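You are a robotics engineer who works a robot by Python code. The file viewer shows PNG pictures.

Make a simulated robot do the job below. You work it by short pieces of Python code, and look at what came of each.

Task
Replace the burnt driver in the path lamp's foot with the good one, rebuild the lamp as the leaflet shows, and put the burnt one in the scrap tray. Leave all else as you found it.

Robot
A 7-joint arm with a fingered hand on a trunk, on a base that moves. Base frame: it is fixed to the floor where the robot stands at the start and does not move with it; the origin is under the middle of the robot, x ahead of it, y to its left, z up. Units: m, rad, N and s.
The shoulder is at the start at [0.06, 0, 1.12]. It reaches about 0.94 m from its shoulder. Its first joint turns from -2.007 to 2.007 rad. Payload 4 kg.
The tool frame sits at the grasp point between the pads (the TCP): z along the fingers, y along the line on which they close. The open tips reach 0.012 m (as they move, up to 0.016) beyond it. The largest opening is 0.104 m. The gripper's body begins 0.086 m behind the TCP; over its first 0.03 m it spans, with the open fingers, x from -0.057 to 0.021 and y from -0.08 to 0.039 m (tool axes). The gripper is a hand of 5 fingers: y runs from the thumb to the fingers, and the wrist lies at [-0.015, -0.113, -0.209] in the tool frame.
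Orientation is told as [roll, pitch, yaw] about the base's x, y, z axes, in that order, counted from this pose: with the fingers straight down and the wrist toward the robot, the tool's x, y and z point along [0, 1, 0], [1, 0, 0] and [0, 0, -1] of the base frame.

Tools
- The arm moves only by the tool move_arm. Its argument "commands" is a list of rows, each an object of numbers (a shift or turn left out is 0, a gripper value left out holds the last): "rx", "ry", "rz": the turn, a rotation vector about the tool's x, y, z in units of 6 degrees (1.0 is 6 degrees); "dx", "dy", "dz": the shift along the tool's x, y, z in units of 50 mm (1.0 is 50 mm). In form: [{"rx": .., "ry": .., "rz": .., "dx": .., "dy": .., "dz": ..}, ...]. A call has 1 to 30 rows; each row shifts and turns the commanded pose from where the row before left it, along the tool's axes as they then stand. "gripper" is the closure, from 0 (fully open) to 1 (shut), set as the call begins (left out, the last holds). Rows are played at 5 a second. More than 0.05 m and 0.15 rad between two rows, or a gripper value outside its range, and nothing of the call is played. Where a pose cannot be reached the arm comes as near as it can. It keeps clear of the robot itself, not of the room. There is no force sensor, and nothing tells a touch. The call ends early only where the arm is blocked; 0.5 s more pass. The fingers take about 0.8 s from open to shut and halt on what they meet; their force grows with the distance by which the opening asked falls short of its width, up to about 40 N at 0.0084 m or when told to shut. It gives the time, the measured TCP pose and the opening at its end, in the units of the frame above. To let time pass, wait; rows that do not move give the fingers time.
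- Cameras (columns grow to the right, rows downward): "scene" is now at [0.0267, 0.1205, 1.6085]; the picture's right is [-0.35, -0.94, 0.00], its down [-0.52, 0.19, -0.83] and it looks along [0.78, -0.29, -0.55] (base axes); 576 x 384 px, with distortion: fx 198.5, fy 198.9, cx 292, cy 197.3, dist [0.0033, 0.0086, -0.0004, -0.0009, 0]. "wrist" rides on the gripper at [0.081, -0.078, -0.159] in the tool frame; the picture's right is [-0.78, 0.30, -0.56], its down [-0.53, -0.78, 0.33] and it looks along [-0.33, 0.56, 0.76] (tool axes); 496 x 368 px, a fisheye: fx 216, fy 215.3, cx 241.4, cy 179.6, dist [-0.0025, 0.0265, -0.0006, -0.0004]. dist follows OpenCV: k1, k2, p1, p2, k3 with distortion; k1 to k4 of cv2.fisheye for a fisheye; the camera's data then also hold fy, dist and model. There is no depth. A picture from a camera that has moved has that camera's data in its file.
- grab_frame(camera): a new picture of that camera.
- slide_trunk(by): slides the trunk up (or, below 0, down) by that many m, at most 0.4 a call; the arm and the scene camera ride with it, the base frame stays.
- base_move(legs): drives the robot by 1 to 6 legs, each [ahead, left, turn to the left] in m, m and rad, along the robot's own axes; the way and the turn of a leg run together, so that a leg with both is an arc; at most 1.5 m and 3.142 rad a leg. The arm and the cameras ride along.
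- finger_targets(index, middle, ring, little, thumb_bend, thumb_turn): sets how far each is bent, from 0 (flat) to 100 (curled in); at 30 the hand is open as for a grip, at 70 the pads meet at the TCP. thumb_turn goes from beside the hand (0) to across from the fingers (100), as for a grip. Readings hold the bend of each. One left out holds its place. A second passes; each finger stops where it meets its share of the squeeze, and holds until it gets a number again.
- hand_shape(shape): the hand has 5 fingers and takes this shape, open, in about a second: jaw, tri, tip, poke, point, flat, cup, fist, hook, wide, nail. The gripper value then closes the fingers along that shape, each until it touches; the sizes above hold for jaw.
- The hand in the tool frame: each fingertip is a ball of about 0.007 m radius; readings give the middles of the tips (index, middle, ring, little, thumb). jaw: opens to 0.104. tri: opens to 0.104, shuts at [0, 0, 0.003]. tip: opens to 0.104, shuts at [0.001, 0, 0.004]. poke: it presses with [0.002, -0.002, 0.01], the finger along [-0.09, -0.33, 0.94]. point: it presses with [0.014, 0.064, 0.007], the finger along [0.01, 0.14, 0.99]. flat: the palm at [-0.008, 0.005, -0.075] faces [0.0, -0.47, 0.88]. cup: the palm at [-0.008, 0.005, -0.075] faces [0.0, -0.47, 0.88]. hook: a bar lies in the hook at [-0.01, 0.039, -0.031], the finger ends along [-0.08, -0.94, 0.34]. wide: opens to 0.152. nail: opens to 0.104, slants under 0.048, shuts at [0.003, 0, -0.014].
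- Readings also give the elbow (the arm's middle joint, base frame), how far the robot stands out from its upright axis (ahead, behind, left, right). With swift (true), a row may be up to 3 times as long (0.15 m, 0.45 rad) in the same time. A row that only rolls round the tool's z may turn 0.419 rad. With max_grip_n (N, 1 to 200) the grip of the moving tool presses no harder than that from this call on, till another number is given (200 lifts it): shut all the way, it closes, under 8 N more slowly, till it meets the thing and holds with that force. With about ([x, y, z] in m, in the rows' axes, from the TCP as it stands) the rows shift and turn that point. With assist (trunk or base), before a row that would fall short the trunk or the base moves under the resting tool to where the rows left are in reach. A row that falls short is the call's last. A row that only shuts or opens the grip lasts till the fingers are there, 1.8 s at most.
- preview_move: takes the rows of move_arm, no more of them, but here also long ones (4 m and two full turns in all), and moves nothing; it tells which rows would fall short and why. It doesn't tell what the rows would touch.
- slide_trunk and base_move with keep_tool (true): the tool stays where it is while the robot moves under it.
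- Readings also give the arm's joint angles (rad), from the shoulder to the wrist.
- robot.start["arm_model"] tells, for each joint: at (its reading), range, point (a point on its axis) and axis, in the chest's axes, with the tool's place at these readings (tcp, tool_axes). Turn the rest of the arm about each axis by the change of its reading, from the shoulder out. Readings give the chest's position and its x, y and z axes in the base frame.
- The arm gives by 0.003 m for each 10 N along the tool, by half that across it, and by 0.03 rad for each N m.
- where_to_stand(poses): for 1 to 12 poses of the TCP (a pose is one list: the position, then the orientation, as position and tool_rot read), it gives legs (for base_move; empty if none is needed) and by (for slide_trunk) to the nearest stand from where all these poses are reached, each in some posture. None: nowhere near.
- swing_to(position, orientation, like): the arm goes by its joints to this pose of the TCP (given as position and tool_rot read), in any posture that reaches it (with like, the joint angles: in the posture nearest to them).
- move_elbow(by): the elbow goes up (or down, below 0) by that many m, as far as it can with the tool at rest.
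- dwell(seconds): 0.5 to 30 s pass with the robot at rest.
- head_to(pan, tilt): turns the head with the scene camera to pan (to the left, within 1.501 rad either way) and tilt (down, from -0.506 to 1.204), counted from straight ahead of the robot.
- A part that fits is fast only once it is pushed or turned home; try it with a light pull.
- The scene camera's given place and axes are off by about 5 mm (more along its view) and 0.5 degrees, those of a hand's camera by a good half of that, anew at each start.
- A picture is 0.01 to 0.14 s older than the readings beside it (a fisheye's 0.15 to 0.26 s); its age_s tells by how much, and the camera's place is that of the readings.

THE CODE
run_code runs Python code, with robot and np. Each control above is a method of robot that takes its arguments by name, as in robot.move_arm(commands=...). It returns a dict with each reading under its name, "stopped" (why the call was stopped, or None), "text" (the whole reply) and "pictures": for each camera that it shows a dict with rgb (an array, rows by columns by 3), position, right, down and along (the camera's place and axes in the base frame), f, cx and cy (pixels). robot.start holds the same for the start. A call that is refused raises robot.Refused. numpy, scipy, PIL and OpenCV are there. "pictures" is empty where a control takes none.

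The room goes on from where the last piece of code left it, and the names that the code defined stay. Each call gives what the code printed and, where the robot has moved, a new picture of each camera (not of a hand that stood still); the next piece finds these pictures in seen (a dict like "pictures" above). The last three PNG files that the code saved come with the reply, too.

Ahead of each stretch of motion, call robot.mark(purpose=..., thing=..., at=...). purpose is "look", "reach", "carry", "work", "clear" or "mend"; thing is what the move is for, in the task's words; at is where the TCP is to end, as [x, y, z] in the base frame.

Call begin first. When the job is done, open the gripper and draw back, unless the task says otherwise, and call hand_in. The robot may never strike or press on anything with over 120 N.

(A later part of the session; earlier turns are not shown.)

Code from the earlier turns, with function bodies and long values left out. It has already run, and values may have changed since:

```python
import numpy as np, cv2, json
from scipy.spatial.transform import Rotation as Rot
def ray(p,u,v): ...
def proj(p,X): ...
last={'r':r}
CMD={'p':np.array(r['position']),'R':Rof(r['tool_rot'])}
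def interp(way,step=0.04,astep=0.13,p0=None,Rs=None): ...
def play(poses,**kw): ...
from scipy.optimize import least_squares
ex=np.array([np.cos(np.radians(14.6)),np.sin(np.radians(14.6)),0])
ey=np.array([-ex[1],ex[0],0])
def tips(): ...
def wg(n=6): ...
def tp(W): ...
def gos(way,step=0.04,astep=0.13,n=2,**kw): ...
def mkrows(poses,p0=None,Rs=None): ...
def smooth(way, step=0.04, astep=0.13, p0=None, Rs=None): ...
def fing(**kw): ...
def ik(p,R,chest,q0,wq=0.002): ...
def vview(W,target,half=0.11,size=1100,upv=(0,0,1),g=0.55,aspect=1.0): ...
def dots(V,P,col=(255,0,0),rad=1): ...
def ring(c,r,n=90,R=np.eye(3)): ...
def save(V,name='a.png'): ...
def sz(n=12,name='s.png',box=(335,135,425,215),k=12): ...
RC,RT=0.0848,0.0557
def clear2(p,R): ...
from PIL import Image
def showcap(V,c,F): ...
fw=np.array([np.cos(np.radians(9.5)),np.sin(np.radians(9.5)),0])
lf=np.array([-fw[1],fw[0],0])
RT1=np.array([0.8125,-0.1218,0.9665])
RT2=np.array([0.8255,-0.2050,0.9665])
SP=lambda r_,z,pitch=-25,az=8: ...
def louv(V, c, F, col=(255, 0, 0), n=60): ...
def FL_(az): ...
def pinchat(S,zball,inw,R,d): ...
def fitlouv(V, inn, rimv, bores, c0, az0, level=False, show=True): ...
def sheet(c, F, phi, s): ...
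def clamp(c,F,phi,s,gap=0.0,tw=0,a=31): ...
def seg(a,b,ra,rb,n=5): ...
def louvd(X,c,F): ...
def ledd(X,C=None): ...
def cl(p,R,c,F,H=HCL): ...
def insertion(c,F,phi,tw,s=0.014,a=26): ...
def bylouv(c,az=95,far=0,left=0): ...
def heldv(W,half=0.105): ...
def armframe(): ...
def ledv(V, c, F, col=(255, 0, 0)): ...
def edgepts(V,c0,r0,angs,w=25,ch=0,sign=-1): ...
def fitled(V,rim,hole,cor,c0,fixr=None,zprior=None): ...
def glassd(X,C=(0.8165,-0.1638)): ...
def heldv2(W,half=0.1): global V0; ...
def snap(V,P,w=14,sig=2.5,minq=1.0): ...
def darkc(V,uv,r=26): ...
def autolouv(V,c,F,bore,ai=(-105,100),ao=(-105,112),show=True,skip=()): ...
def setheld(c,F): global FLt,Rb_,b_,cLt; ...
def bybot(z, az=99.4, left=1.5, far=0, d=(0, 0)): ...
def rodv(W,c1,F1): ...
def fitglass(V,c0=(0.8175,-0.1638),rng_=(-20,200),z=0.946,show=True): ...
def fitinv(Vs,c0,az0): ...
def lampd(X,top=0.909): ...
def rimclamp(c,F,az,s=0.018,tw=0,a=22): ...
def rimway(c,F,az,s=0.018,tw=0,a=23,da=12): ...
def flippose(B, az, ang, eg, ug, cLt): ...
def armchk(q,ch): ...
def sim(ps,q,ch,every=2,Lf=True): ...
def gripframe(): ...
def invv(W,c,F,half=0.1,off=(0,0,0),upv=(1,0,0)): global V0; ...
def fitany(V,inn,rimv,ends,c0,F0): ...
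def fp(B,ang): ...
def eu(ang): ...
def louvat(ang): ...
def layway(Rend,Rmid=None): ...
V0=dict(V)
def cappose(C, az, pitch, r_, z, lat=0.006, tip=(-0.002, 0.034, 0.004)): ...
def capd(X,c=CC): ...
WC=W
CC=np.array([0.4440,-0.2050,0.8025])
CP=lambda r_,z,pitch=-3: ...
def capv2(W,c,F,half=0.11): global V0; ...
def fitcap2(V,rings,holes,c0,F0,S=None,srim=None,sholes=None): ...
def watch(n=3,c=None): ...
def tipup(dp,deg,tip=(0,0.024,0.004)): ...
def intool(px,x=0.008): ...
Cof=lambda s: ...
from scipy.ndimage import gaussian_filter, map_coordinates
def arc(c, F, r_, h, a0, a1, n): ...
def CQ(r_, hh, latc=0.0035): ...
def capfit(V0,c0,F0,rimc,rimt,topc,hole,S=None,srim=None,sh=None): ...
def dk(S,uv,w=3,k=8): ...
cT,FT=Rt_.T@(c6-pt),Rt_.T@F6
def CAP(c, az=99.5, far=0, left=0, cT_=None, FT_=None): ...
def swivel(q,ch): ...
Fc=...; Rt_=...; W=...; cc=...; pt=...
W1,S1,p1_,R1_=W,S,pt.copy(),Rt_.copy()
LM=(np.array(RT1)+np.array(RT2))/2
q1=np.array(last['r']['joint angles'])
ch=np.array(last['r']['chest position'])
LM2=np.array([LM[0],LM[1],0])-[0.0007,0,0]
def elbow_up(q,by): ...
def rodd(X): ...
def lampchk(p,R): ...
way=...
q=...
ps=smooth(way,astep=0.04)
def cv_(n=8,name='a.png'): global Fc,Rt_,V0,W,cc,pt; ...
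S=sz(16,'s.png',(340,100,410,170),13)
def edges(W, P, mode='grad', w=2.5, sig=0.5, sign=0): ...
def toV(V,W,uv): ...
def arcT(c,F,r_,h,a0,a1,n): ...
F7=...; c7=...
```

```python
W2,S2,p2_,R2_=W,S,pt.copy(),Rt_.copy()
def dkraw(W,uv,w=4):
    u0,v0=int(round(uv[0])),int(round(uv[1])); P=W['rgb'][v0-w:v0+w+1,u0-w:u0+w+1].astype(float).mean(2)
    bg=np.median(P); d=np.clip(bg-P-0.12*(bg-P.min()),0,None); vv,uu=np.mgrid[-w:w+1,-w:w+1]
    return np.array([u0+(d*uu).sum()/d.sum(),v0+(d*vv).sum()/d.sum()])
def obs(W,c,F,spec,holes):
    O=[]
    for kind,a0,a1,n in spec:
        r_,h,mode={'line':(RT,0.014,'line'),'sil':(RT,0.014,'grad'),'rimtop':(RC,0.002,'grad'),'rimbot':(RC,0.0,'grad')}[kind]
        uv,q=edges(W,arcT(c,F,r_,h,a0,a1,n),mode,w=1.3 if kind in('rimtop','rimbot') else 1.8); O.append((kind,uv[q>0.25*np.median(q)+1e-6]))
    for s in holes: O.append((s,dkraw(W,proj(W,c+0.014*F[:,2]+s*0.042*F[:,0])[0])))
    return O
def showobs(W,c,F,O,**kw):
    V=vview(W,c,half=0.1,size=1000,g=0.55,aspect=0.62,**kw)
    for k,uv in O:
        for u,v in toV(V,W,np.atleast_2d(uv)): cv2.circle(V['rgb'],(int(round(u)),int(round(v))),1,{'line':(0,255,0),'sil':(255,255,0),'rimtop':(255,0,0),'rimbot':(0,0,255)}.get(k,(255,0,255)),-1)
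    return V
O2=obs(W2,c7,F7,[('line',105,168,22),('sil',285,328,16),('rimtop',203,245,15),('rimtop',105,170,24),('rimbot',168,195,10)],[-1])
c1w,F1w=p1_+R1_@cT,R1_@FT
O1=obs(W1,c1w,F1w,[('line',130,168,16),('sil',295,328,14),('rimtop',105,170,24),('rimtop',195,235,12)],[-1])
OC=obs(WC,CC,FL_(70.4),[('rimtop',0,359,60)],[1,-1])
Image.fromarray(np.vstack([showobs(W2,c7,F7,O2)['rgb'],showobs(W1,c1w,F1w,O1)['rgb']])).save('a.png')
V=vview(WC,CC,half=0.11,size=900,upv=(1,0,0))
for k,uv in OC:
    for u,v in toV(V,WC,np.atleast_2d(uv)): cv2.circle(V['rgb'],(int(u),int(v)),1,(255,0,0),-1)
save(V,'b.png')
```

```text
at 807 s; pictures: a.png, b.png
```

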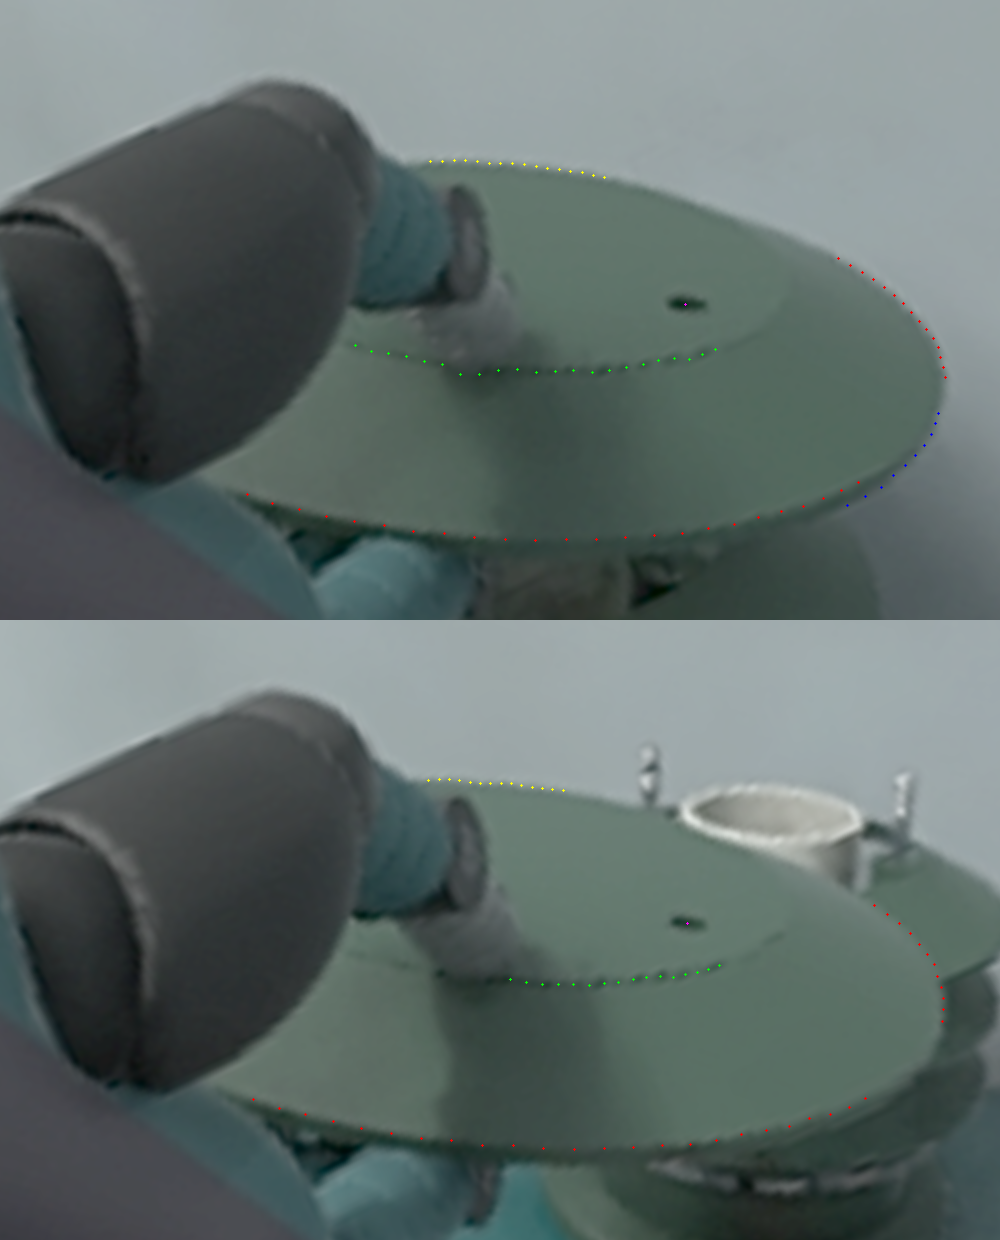

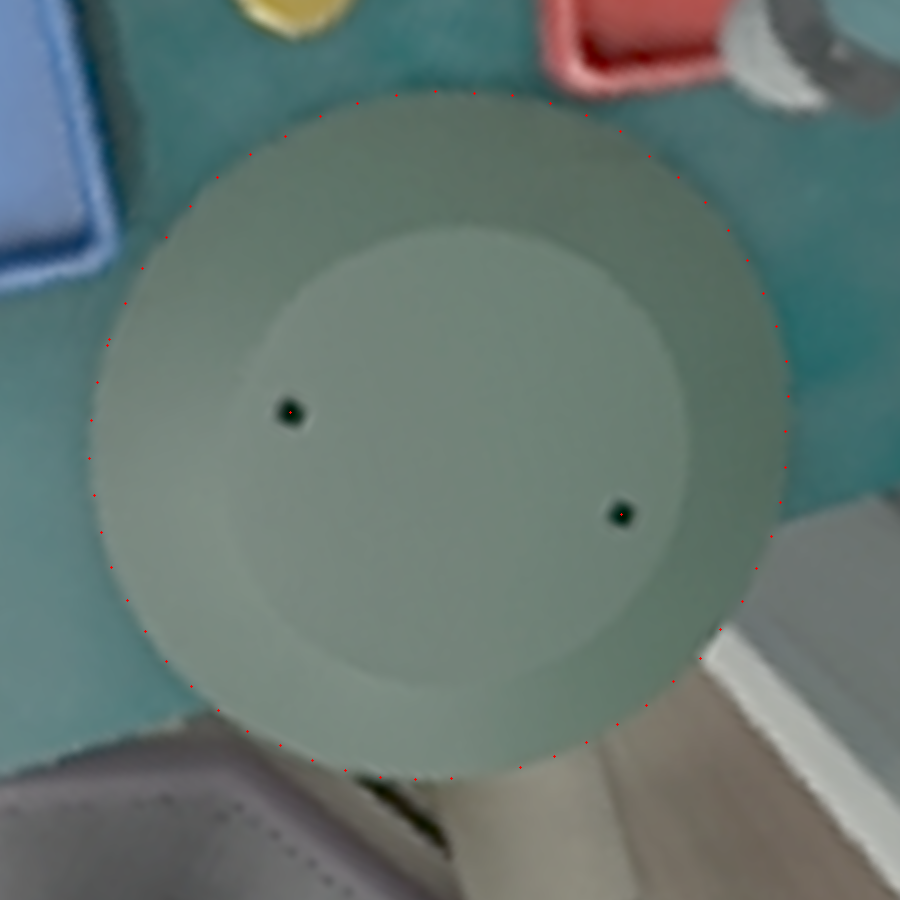

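```python
uvT,qT_=edges(WC,arcT(CC,FL_(70.4),RT,0.014,130,340,40),'grad',w=2.2); OC2=OC+[('sil',uvT[qT_>0.4*np.median(qT_)])]
def sdist(W,c,F,r_,h,uv):
    P=proj(W,arcT(c,F,r_,h,0,360,361)); A=P[:-1]; B=P[1:]; d=np.linalg.norm(uv[:,None]-((A+B)/2)[None],axis=2); i=d.argmin(1); t=B[i]-A[i]; t/=np.linalg.norm(t,axis=1)[:,None]
    return (uv-A[i])[:,0]*t[:,1]-(uv-A[i])[:,1]*t[:,0]
def res1(W,c,F,O,M):
    rc,rt,H,dl,tr=M; r=[]
    for k,uv in O:
        if k in (1,-1): r.append(3*(proj(W,c+H*F[:,2]+k*0.042*F[:,0])[0]-uv))
        else:
            r_,h={'line':(rt,H-dl),'sil':(rt,H),'rimtop':(rc,0.002),'rimbot':(rc,0.002-tr)}[k]; r.append(sdist(W,c,F,r_,h,uv))
    return np.concatenate(r)
def bundle(views,M0,free=True):
    def un(x): return [(x[5+6*i:8+6*i],Rot.from_rotvec(x[8+6*i:11+6*i]).as_matrix()@v[2]) for i,v in enumerate(views)]
    def f(x): return np.concatenate([res1(v[0],c,F,v[3],x[:5]) for v,(c,F) in zip(views,un(x))]+[(x[:5]-M0)/(np.array([.003,.003,.003,.001,.002]) if free else 1e-6)*0.2])
    x0=np.r_[M0,np.concatenate([np.r_[v[1],0,0,0] for v in views])]
    so=least_squares(f,x0,x_scale=[.001]*5+([.001]*3+[.01]*3)*len(views),loss='soft_l1',f_scale=0.2)
    cov=np.linalg.pinv(so.jac.T@so.jac)*0.15**2; sd=np.sqrt(np.diag(cov))
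    print('M',so.x[:5].round(5),'sd',(sd[:5]*1000).round(2),'rms',np.sqrt((so.fun**2).mean()).round(3))
    for i,(c,F) in enumerate(un(so.x)): print('  c',c.round(4),'n',F[:,2].round(3),'az %.1f'%np.degrees(np.arctan2(F[1,0],F[0,0])),'sd',(sd[5+6*i:8+6*i]*1000).round(1),np.degrees(sd[8+6*i:11+6*i]).round(2))
    return so.x[:5],un(so.x)
M0=np.array([RC,RT,0.014,0.0003,0.002])
M,P_=bundle([(W2,c7,F7,O2),(W1,c1w,F1w,O1),(WC,CC,FL_(70.4),OC2)],M0)
for (c,F),p,R in zip(P_[:2],(p2_,p1_),(R2_,R1_)): print('cT',(R.T@(c-p)).round(4),'nT',(R.T@F[:,2]).round(3),'aT',(R.T@F[:,0]).round(3))
c8,F8=P_[0]; X=p2_+np.array(last['r']['fingertips'])@R2_.T; v=(X-c8)@F8; print(np.c_[np.hypot(v[:,0],v[:,1]),v[:,2]].round(4))
print('prior c1w',c1w.round(4),np.degrees(np.arctan2(F1w[1,0],F1w[0,0])))
```

```text
M [0.08569 0.05582 0.0133  0.00058 0.0031 ] sd [0.12 0.11 0.15 0.11 0.16] rms 0.186
  c [ 0.8206 -0.1606  0.9785] n [ 0.057 -0.036  0.998] az 100.2 sd [0.5 0.3 0.3] [0.08 0.07 0.36]
  c [ 0.637  -0.1832  0.974 ] n [ 0.057 -0.064  0.996] az 86.0 sd [0.3 0.1 0.2] [0.09 0.05 0.38]
  c [ 0.4441 -0.2049  0.804 ] n [-0.    -0.004  1.   ] az 70.5 sd [0.2 0.1 0.6] [0.16 0.16 0.11]
cT [-0.0116  0.0425  0.0343] nT [ 0.098 -0.98   0.17 ] aT [-0.96  -0.049  0.275]
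cT [-0.0114  0.0437  0.0339] nT [ 0.106 -0.975  0.194] aT [-0.955 -0.046  0.293]
[[ 0.0349  0.004 ]
 [ 0.0296  0.0033]
 [ 0.0393  0.0009]
 [ 0.0548 -0.0148]
 [ 0.0515  0.0181]]
prior c1w [ 0.6363 -0.1844  0.9728] 85.79738385793193
at 807 s; pictures: none, as the robot has not moved
```

```python
def soff(S,P,off0=(-0.4,-2.3),w=1.5):
    S_=dict(S); S_['cx']=S['cx']+off0[0]; S_['cy']=S['cy']+off0[1]
    uv,q=edges(S_,P,'grad',w=w,sig=0.4); pr=proj(S,P); t=np.gradient(pr,axis=0); t/=np.linalg.norm(t,axis=1)[:,None]; n=np.c_[t[:,1],-t[:,0]]
    return uv,n,((uv-pr)*n).sum(1),q
Vs=vview(S2,[0.81,-0.165,0.94],half=0.14,size=1100,g=0.55,aspect=0.9); U=dict(Vs); U['rgb']=Vs['rgb'].copy()
U['cx']+=-4*(Vs['f']/vview(S1,[0.72,-0.175,0.955],half=0.2,size=1300)['f']); U['cy']+=-38*(Vs['f']/vview(S1,[0.72,-0.175,0.955],half=0.2,size=1300)['f'])
dots(U,ring([LM[0],LM[1],0.921],0.0805,120),(0,255,255)); dots(U,ring(c8+0.001*F8[:,2],0.0857,120,F8)); dots(U,[c8+0.0133*F8[:,2]+s*0.042*F8[:,0] for s in (1,-1)],(255,0,255),2); save(U,'s.png')
V=vview(W2,[LM[0],LM[1]-0.01,0.92],half=0.1,size=1200,g=0.45,aspect=0.8); V['rgb']=np.clip((V['rgb'].astype(float)-50)*2.5,0,255).astype(np.uint8)
for z in (0.921,0.893,0.865): dots(V,ring([LM[0],LM[1],z],0.0805,120),(0,255,255))
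dots(V,ring([LM[0],LM[1],0.937],0.029,60),(255,0,0)); dots(V,[RT2-[0,0,z] for z in np.arange(0,0.035,0.005)],(255,255,0),2); save(V)
```

```text
at 807 s; pictures: s.png, a.png
```

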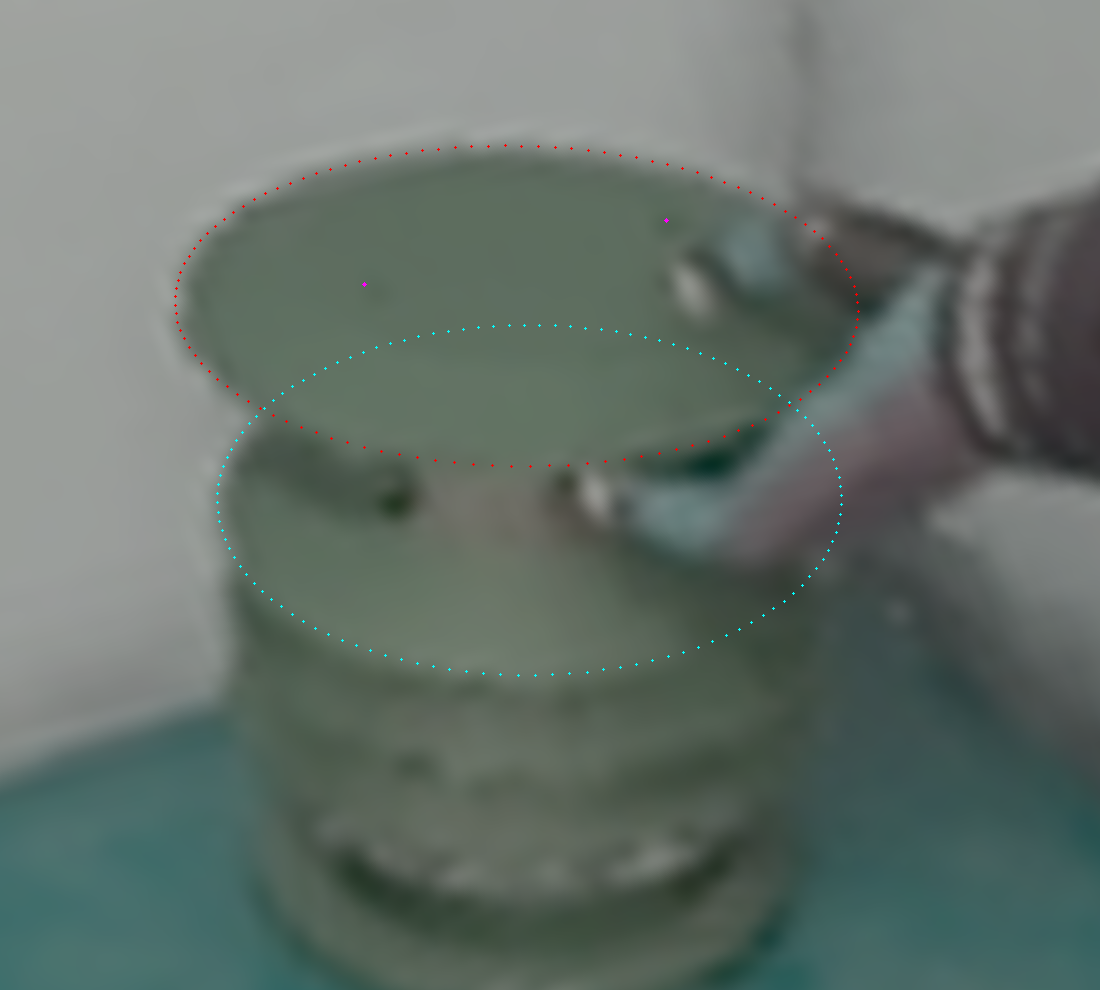

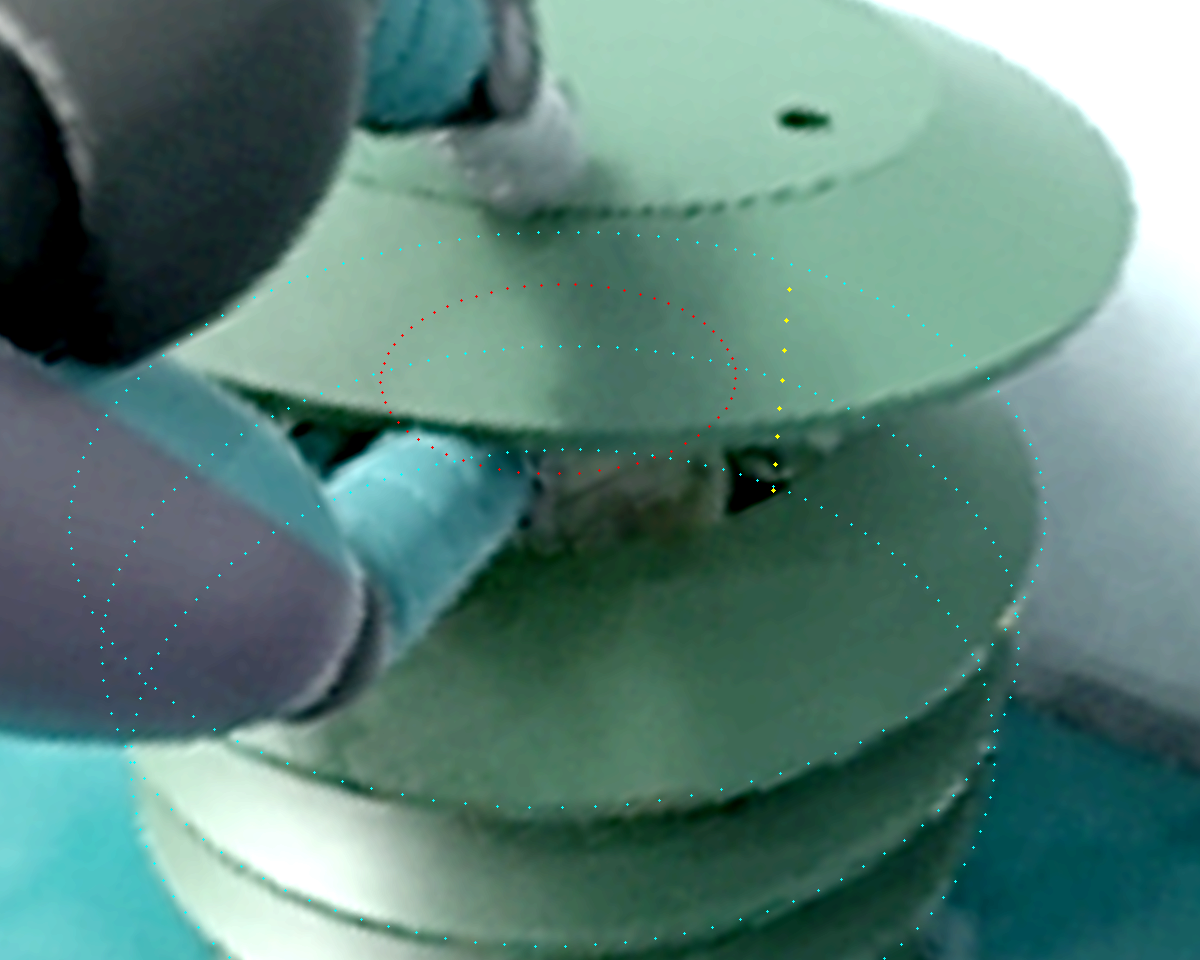

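```python
cT,FT=R2_.T@(c8-p2_)+R2_.T@np.array([-0.0005,-0.0006,0.0003]),R2_.T@F8
RCm,RTm,Hm=M[0],M[1],M[2]
def showcap(V,c,F):
    dots(V,ring(c+0.002*F[:,2],RCm,160,F)); dots(V,ring(c+Hm*F[:,2],RTm,100,F),(0,255,0)); dots(V,[c+Hm*F[:,2]+s*0.042*F[:,0] for s in (1,-1)],(255,0,255),3)
def about(dp=(0,0,0),yaw=0,far=0,left=0,pivot=None):
    c=CMD['p']+CMD['R']@cT if pivot is None else pivot
    Q=Rot.from_rotvec(np.radians(yaw)*np.array([0,0,1.])+np.radians(far)*np.array(lf)+np.radians(left)*(-np.array(fw))).as_matrix()
    return c+Q@(CMD['p']-c)+np.array(dp),Q@CMD['R']
print(fw,lf, (Rot.from_rotvec(0.1*np.array(lf)).as_matrix()@fw).round(2),(Rot.from_rotvec(-0.1*np.array(fw)).as_matrix()@lf).round(2))
def refit():
    O=obs(W,cc,Fc,[('line',105,168,22),('sil',285,328,16),('rimtop',203,245,15),('rimtop',105,170,24),('rimbot',168,195,10)],[-1])
    _,P=bundle([(W,cc,Fc,O)],M,free=False); c,F=P[0]
    O=obs(W,c,F,[('line',105,168,22),('sil',285,328,16),('rimtop',203,245,15),('rimtop',105,170,24),('rimbot',168,195,10)],[-1])
    _,P=bundle([(W,c,F,O)],M,free=False); c,F=P[0]
    for nm,s in (('left',1),('right',-1)):
        b=c+s*0.042*F[:,0]-0.004*F[:,2]; b0=cc+s*0.042*Fc[:,0]-0.004*Fc[:,2]; print(nm,'bush',b.round(4),'moved in hand mm',((b-b0)*1000).round(1))
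    return c,F
robot.mark(purpose='carry',thing='the cap',at=[float(v) for v in CMD['p']+[-0.0016,-0.0015,-0.015]])
wa=about([-0.0016,-0.0015,-0.0035],yaw=-0.5); wb=about([-0.0016,-0.0015,-0.0095],yaw=-0.5)
gos([wa+(0.0035,),wb+(0.002,)],n=2); tips(); cv_(); c9,F9=refit()
```

```text
[0.9862856  0.16504761 0.        ] [-0.16504761  0.9862856   0.        ] [ 0.98  0.16 -0.1 ] [-0.16  0.98 -0.1 ]
t 808.8 pos [0.7861, -0.189, 1.0055] rpy [162.8  81.9   8.6] open 0.0078 stopped None
   q [0.536, 1.517, 1.168, 0.485, -0.342, 0.607, 2.082] elbow [0.2281, -0.2378, 1.1367] bend [49.0, 49.0, 50.0, 42.0, 85.0, 100.0]
   err mm [ 0.6  0.5 -0.7] deg [-0.17  0.12  0.28]
tips [[0.0049, 0.0348, 0.0042], [-0.0115, 0.0342, 0.0057], [-0.0277, 0.0339, -0.0005], [-0.0436, 0.0463, -0.0125], [0.0062, 0.0179, -0.0111]] open 0.0078
true [ 0.7867 -0.189   1.0071] [163.25  81.91   8.99] minus cmd [1.1 0.6 0.9]
bush - tip mm: left [-2.4 -0.2  2.5] right [-0.6  0.5 -1.4]
M [0.08569 0.05582 0.0133  0.00058 0.0031 ] sd [0. 0. 0. 0. 0.] rms 0.272
  c [ 0.8182 -0.1627  0.9692] n [ 0.055 -0.035  0.998] az 100.1 sd [0.2 0.2 0.1] [0.05 0.05 0.17]
M [0.08569 0.05582 0.0133  0.00058 0.0031 ] sd [0. 0. 0. 0. 0.] rms 0.451
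  c [ 0.8182 -0.1628  0.9693] n [ 0.055 -0.035  0.998] az 100.1 sd [0.3 0.2 0.1] [0.05 0.06 0.17]
left bush [ 0.8106 -0.1213  0.9671] moved in hand mm [ 0.6  0.6 -0.4]
right bush [ 0.8253 -0.2039  0.9634] moved in hand mm [ 0.5  0.6 -0.2]
at 809 s; pictures: scene, wrist, a.png
```

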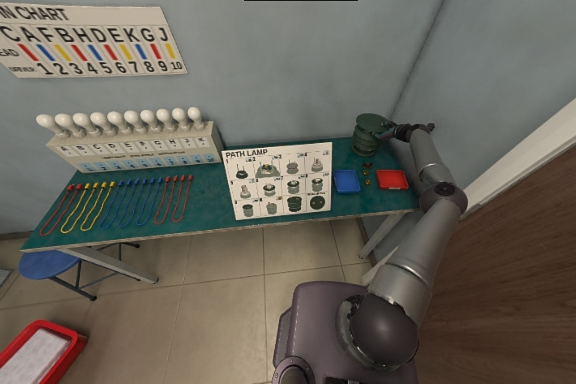

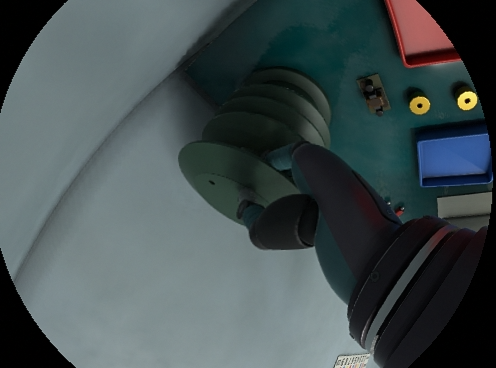

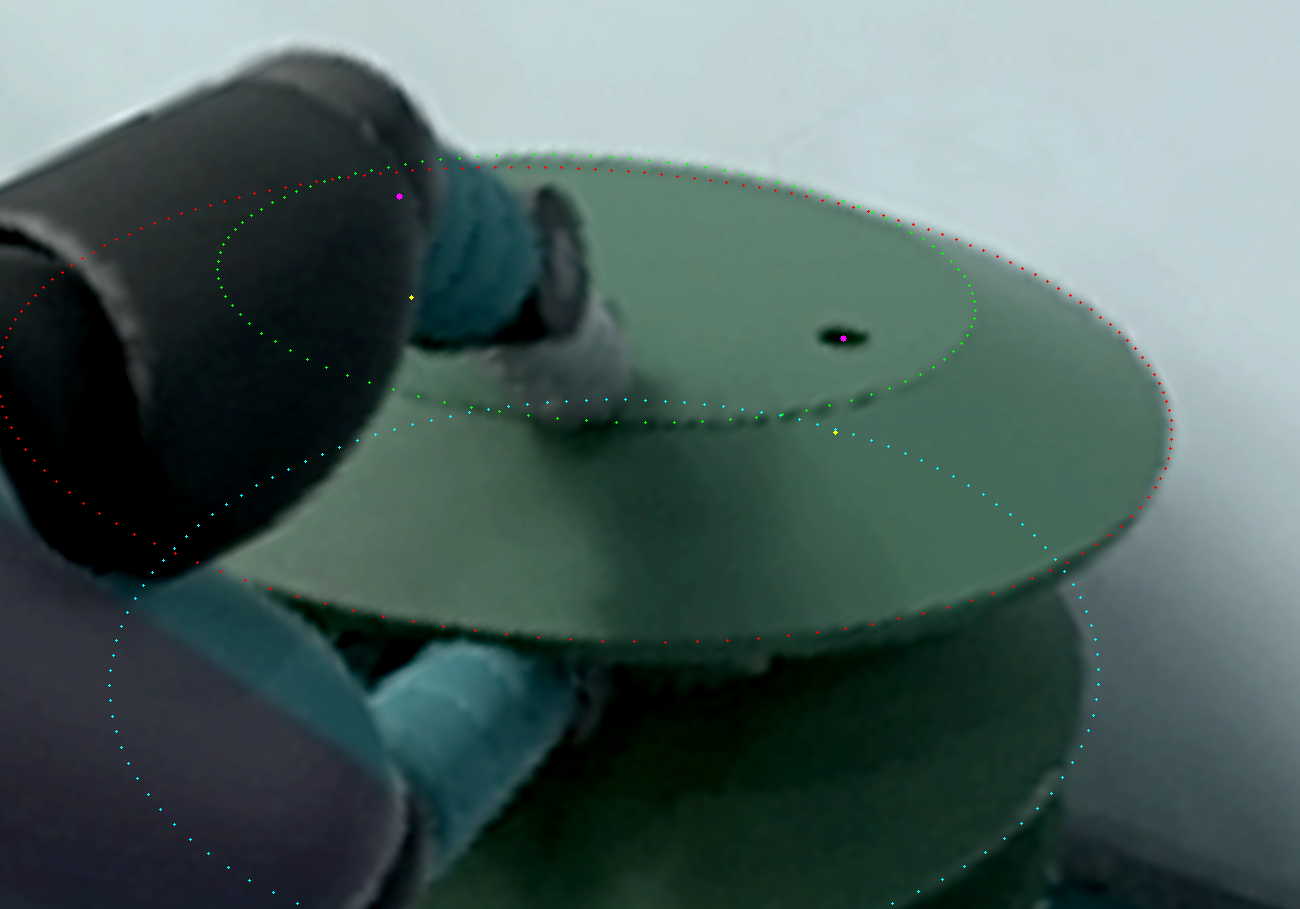

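```python
cT,FT=Rt_.T@(c9-pt),Rt_.T@F9
wb=about([0.0,0.0003,-0.0055],yaw=-0.3,far=1.0)
gos([wb+(0.0018,)],n=2); tips(); cv_(); c9,F9=refit()
```

```text
t 810.0 pos [0.7876, -0.189, 1.0001] rpy [162.7  82.6   7.9] open 0.0078 stopped None
   q [0.527, 1.517, 1.152, 0.478, -0.346, 0.604, 2.103] elbow [0.2301, -0.2361, 1.1373] bend [49.0, 49.0, 50.0, 42.0, 85.0, 100.0]
   err mm [ 1.5 -0.1 -1.2] deg [-0.12 -0.13  0.01]
tips [[0.0049, 0.0348, 0.0042], [-0.0115, 0.0342, 0.0057], [-0.0277, 0.0339, -0.0005], [-0.0436, 0.0463, -0.0125], [0.0062, 0.0179, -0.0111]] open 0.0078
true [ 0.7883 -0.1891  1.0028] [163.15  82.55   8.27] minus cmd [ 2.2 -0.1  1.4]
bush - tip mm: left [ 0.1 -0.1 -2.6] right [ 0.9  0.4 -6.3]
M [0.08569 0.05582 0.0133  0.00058 0.0031 ] sd [0. 0. 0. 0. 0.] rms 0.533
  c [ 0.8183 -0.1634  0.9657] n [ 0.078 -0.054  0.995] az 99.9 sd [0.5 0.3 0.3] [0.08 0.07 0.27]
M [0.08569 0.05582 0.0133  0.00058 0.0031 ] sd [0. 0. 0. 0. 0.] rms 0.415
  c [ 0.819  -0.1632  0.9654] n [ 0.077 -0.058  0.995] az 99.4 sd [0.4 0.2 0.2] [0.06 0.07 0.2 ]
left bush [ 0.8118 -0.1217  0.9644] moved in hand mm [-0.7  0.1  2. ]
right bush [ 0.8255 -0.2043  0.9584] moved in hand mm [-0.7  0.2 -0.3]
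at 810 s; pictures: scene, wrist, a.png
```

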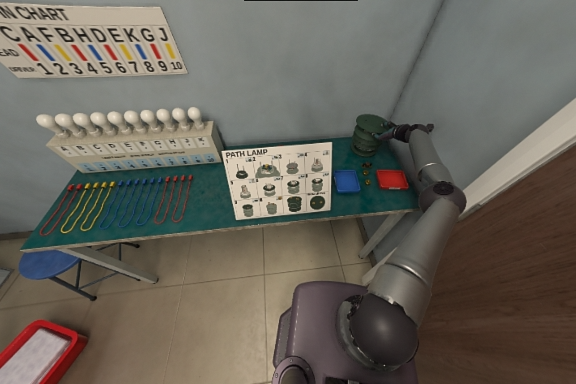

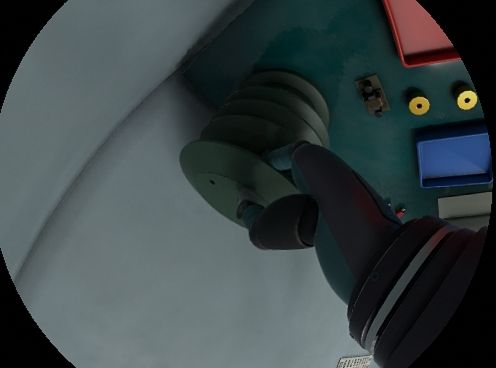

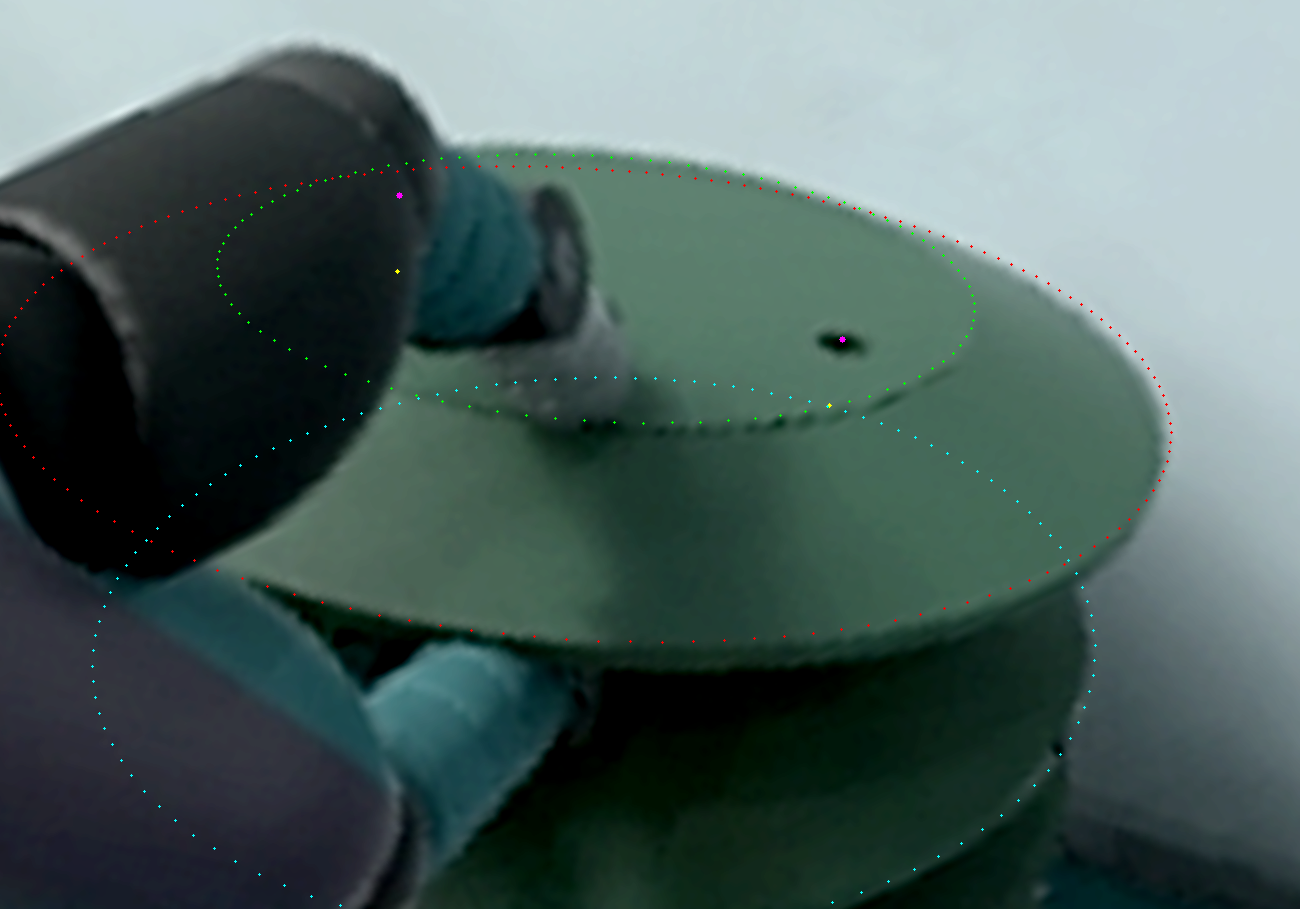

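```python
PIV=np.array([0.8233,-0.2042,0.96])
wb=about(-0.0006*np.array(fw),yaw=1.3,pivot=PIV)
ps=interp([wb],step=0.001,astep=0.008); play(ps+[ps[-1]]*2); tips(); cv_(); c9,F9=refit()
```

```text
t 811.4 pos [0.7847, -0.19, 1.001] rpy [163.   82.9   9.5] open 0.0078 stopped None
   q [0.522, 1.525, 1.164, 0.443, -0.339, 0.649, 2.073] elbow [0.2294, -0.2338, 1.1329] bend [49.0, 49.0, 50.0, 42.0, 85.0, 100.0]
   err mm [-0.4 -0.1 -0.3] deg [-0.12  0.16 -0.03]
tips [[0.0049, 0.0348, 0.0042], [-0.0111, 0.0331, 0.0053], [-0.0277, 0.0339, -0.0005], [-0.0436, 0.0463, -0.0125], [0.0062, 0.0179, -0.0111]] open 0.0078
true [ 0.7862 -0.1911  1.0017] [163.45  82.96   9.96] minus cmd [ 1.1 -1.2  0.3]
bush - tip mm: left [-3.8 -1.6 -3.9] right [-1.1 -0.7 -7.7]
M [0.08569 0.05582 0.0133  0.00058 0.0031 ] sd [0. 0. 0. 0. 0.] rms 0.949
  c [ 0.8127 -0.1657  0.9663] n [ 0.089 -0.051  0.994] az 102.8 sd [0.7 0.4 0.4] [0.08 0.1  0.32]
M [0.08569 0.05582 0.0133  0.00058 0.0031 ] sd [0. 0. 0. 0. 0.] rms 1.325
  c [ 0.8076 -0.1687  0.9693] n [ 0.103 -0.041  0.993] az 103.8 sd [0.6 0.4 0.3] [0.07 0.09 0.3 ]
left bush [ 0.7972 -0.1279  0.968 ] moved in hand mm [-11.4  -4.6   6.9]
right bush [ 0.8171 -0.2092  0.9626] moved in hand mm [-7.2 -3.5  5.3]
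at 811 s; pictures: scene, wrist, a.png
```

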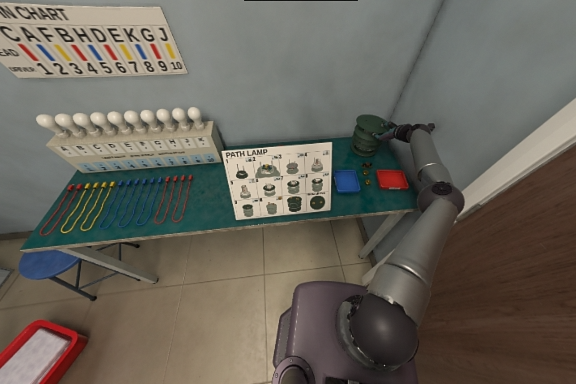

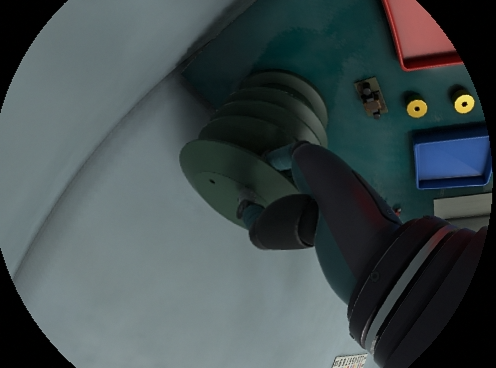

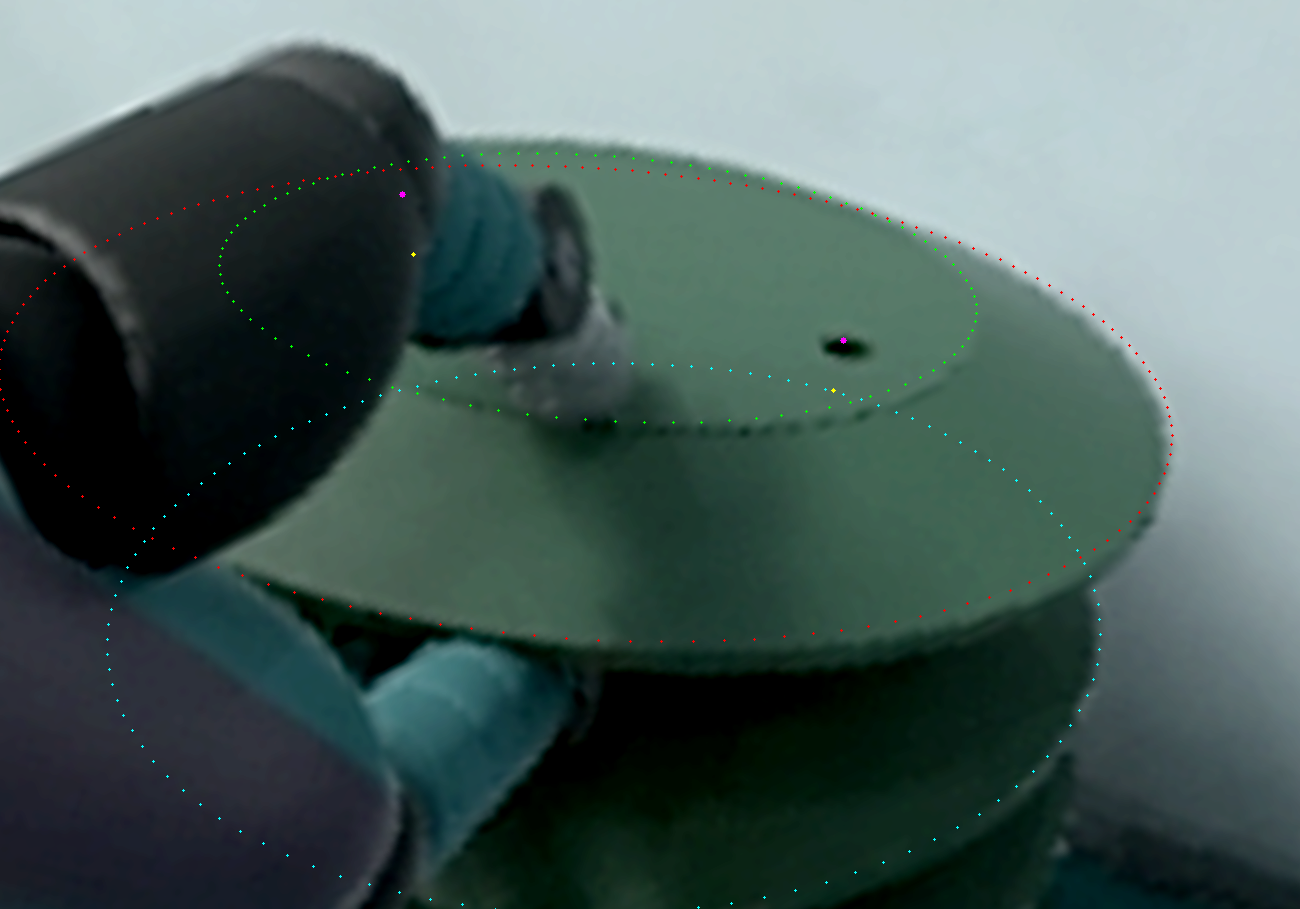

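```python
def obs2(W,c,F,w=1.2):
    O=[]
    for kind,a0,a1,n,mode,sign in [('line',105,118,5,'line',0),('line',135,172,15,'line',0),('sil',285,330,16,'grad',0),('rimtop',203,245,15,'grad',0),('rimtop',100,170,24,'grad',SG),('rimbot',170,195,10,'grad',0)]:
        r_,h={'line':(RTm,Hm-M[3]),'sil':(RTm,Hm),'rimtop':(RCm,0.002),'rimbot':(RCm,0.002-M[4])}[kind]
        uv,q=edges(W,arcT(c,F,r_,h,a0,a1,n),mode,w=w if sign else w+0.6,sign=sign); O.append((kind,uv[q>0.25*np.median(q)+1e-6]))
    O.append((-1,dkraw(W,proj(W,c+Hm*F[:,2]-0.042*F[:,0])[0])))
    return O
# outward normal's sign
P=arcT(cc,Fc,RCm,0.002,130,140,3); uv=proj(W,P); t=uv[2]-uv[0]; n=np.array([t[1],-t[0]]); SG=-1 if n@(uv[1]-proj(W,cc)[0])>0 else 1; print(SG)
def refit(roll0=0.0,W_=None):
    Wx=W if W_ is None else W_
    c,F=cc.copy(),Fc@Rot.from_euler('y',-roll0,degrees=True).as_matrix()
    import io,contextlib
    for it in range(3):
        O=obs2(Wx,c,F,1.2 if it==0 else 0.9)
        with contextlib.redirect_stdout(io.StringIO()) as f_: _,P=bundle([(Wx,c,F,O)],M,free=False)
        c,F=P[0]
    print(f_.getvalue()[f_.getvalue().find('rms'):],end='')
    for nm,s in (('left',1),('right',-1)):
        b=c+s*0.042*F[:,0]-0.004*F[:,2]; b0=cc+s*0.042*Fc[:,0]-0.004*Fc[:,2]; print(nm,'bush',b.round(4),'moved in hand mm',((b-b0)*1000).round(1))
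    V=showobs(Wx,c,F,O); showcap(V,c,F); save(V,'b.png')
    return c,F
c9,F9=refit(2.5)
def lampoff(W):
    # where the lamp's louvre rims stand in this picture: shift of the axis in x, y
    obsv=[]
    for z,a0,a1 in ((0.921,200,300),(0.893,170,290),(0.865,170,290)):
        uv,q=edges(W,arcT(np.array([LM[0],LM[1],z]),np.eye(3),0.0803,0,a0,a1,30),'grad',w=2.2); obsv.append((z,uv[q>0.4*np.median(q)]))
    return obsv
```

```text
1
rms 0.152
  c [ 0.8168 -0.1651  0.9644] n [ 0.091 -0.075  0.993] az 99.4 sd [0.3 0.2 0.1] [0.05 0.06 0.17]
left bush [ 0.8096 -0.1236  0.9642] moved in hand mm [ 1.  -0.2  3.1]
right bush [ 0.8233 -0.206   0.9566] moved in hand mm [-1.  -0.3 -0.7]
at 811 s; pictures: b.png
```

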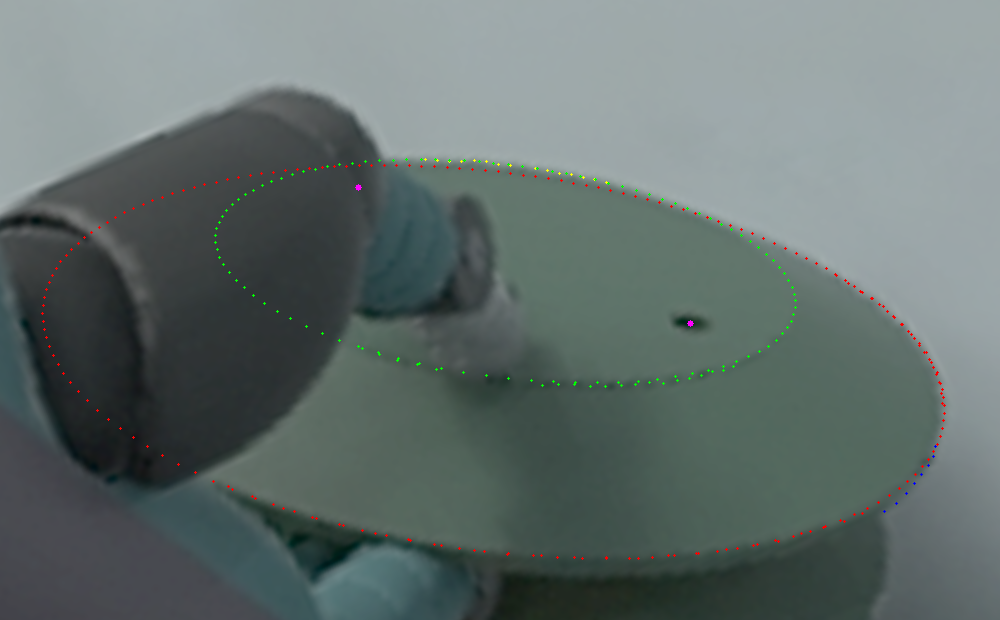

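```python
wb=about([0,0,0.0028],yaw=0.7,far=-1.5,left=0.9,pivot=PIV)
ps=interp([wb],step=0.001,astep=0.008); play(ps+[ps[-1]]*2); tips(); cv_(); c9,F9=refit(1.2)
```

```text
t 812.8 pos [0.7836, -0.1894, 1.0027] rpy [159.2  81.4   6.2] open 0.0078 stopped None
   q [0.536, 1.531, 1.183, 0.466, -0.33, 0.627, 2.03] elbow [0.231, -0.237, 1.1328] bend [49.0, 49.0, 50.0, 42.0, 85.0, 100.0]
   err mm [-0.2  0.5 -0.2] deg [ 0.21  0.18 -0.25]
tips [[0.0049, 0.0348, 0.0042], [-0.0108, 0.0336, 0.0048], [-0.0277, 0.0339, -0.0005], [-0.0436, 0.0463, -0.0125], [0.0061, 0.0169, -0.0106]] open 0.0078
true [ 0.7859 -0.1909  1.0035] [159.33  81.45   6.48] minus cmd [ 2.1 -0.9  0.6]
bush - tip mm: left [-3.7 -1.3 -1.9] right [-0.1 -0.3 -4.7]
rms 0.195
  c [ 0.8178 -0.1643  0.966 ] n [ 0.052 -0.043  0.997] az 100.7 sd [0.2 0.2 0.1] [0.05 0.06 0.05]
left bush [ 0.8098 -0.123   0.9642] moved in hand mm [1.1 0.1 1.1]
right bush [ 0.8254 -0.2053  0.9598] moved in hand mm [ 0.  -0.1 -0.5]
at 813 s; pictures: scene, wrist, a.png, b.png
```

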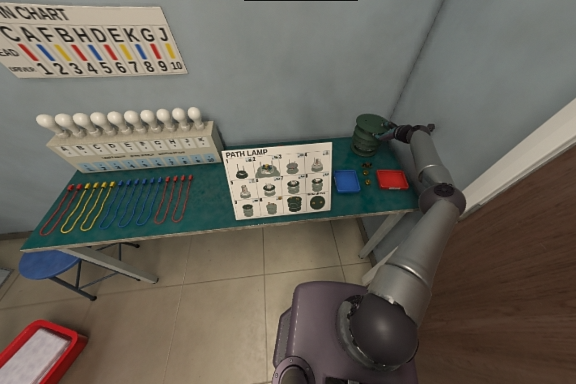

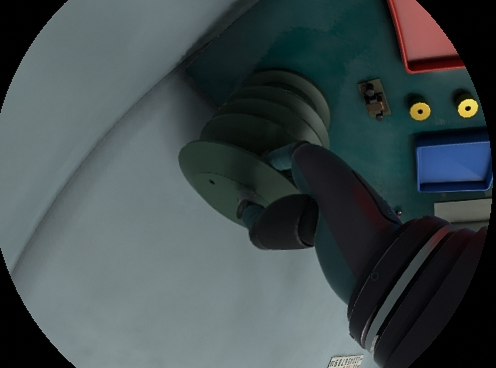

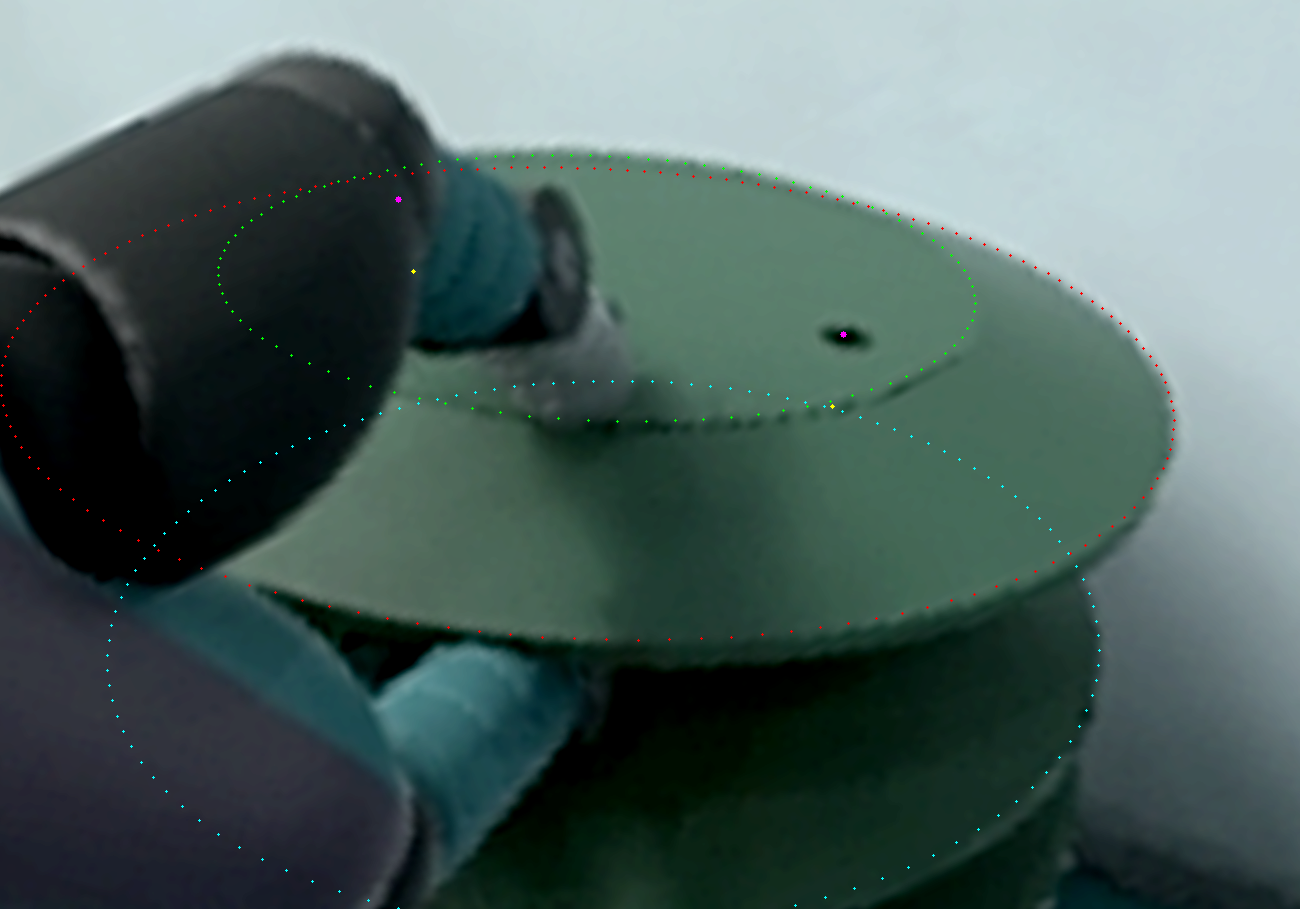

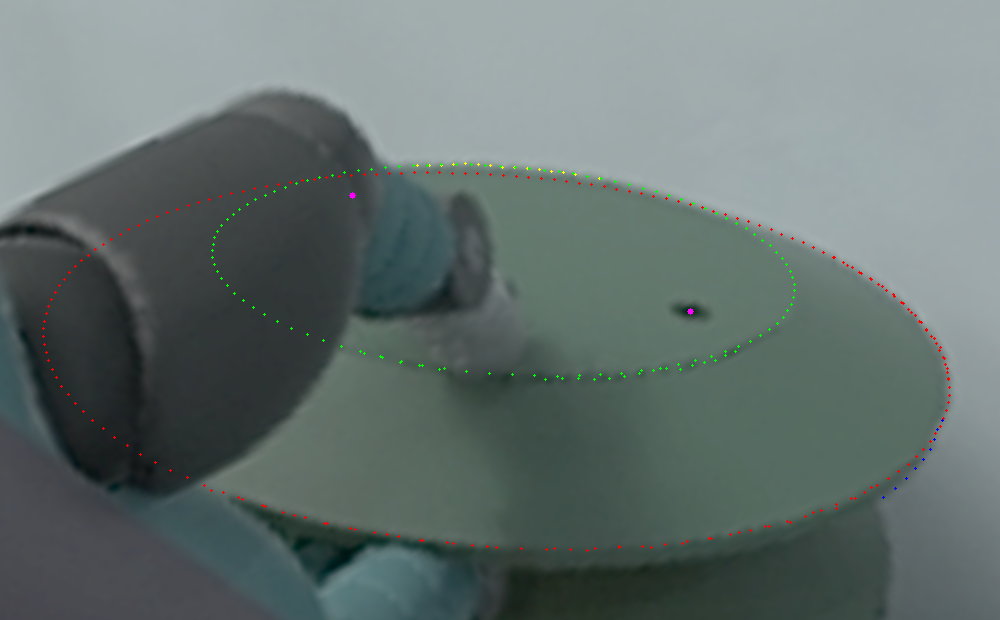

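```python
wb=about([-0.0004,0,-0.0006],yaw=-4.0,pivot=PIV)
ps=interp([wb],step=0.001,astep=0.01); play(ps+[ps[-1]]*2); tips(); cv_(); c9,F9=refit(0.6)
```

```text
t 814.7 pos [0.784, -0.1871, 1.0022] rpy [158.1  81.4   1.3] open 0.0078 stopped None
   q [0.559, 1.492, 1.121, 0.579, -0.346, 0.499, 2.14] elbow [0.2251, -0.2423, 1.1474] bend [49.0, 49.0, 50.0, 42.0, 85.0, 100.0]
   err mm [-0.5  0.1 -0.1] deg [ 0.07  0.16 -0.1 ]
tips [[0.0049, 0.0348, 0.0042], [-0.0108, 0.0336, 0.0048], [-0.0277, 0.0339, -0.0005], [-0.0436, 0.0463, -0.0125], [0.0061, 0.0169, -0.0106]] open 0.0078
true [ 0.7863 -0.1881  1.0032] [158.62  81.25   1.8 ] minus cmd [ 1.8 -0.9  0.9]
bush - tip mm: left [ 1.4 -0.3 -2.2] right [-0.7 -0.3 -4.9]
rms 0.188
  c [ 0.8202 -0.164   0.9657] n [ 0.043 -0.041  0.998] az 96.5 sd [0.2 0.1 0.1] [0.05 0.04 0.16]
left bush [ 0.8153 -0.1222  0.9637] moved in hand mm [ 1.5 -0.1  0.9]
right bush [ 0.8248 -0.2055  0.9598] moved in hand mm [ 0.  -0.2 -0.4]
at 815 s; pictures: scene, wrist, a.png, b.png
```

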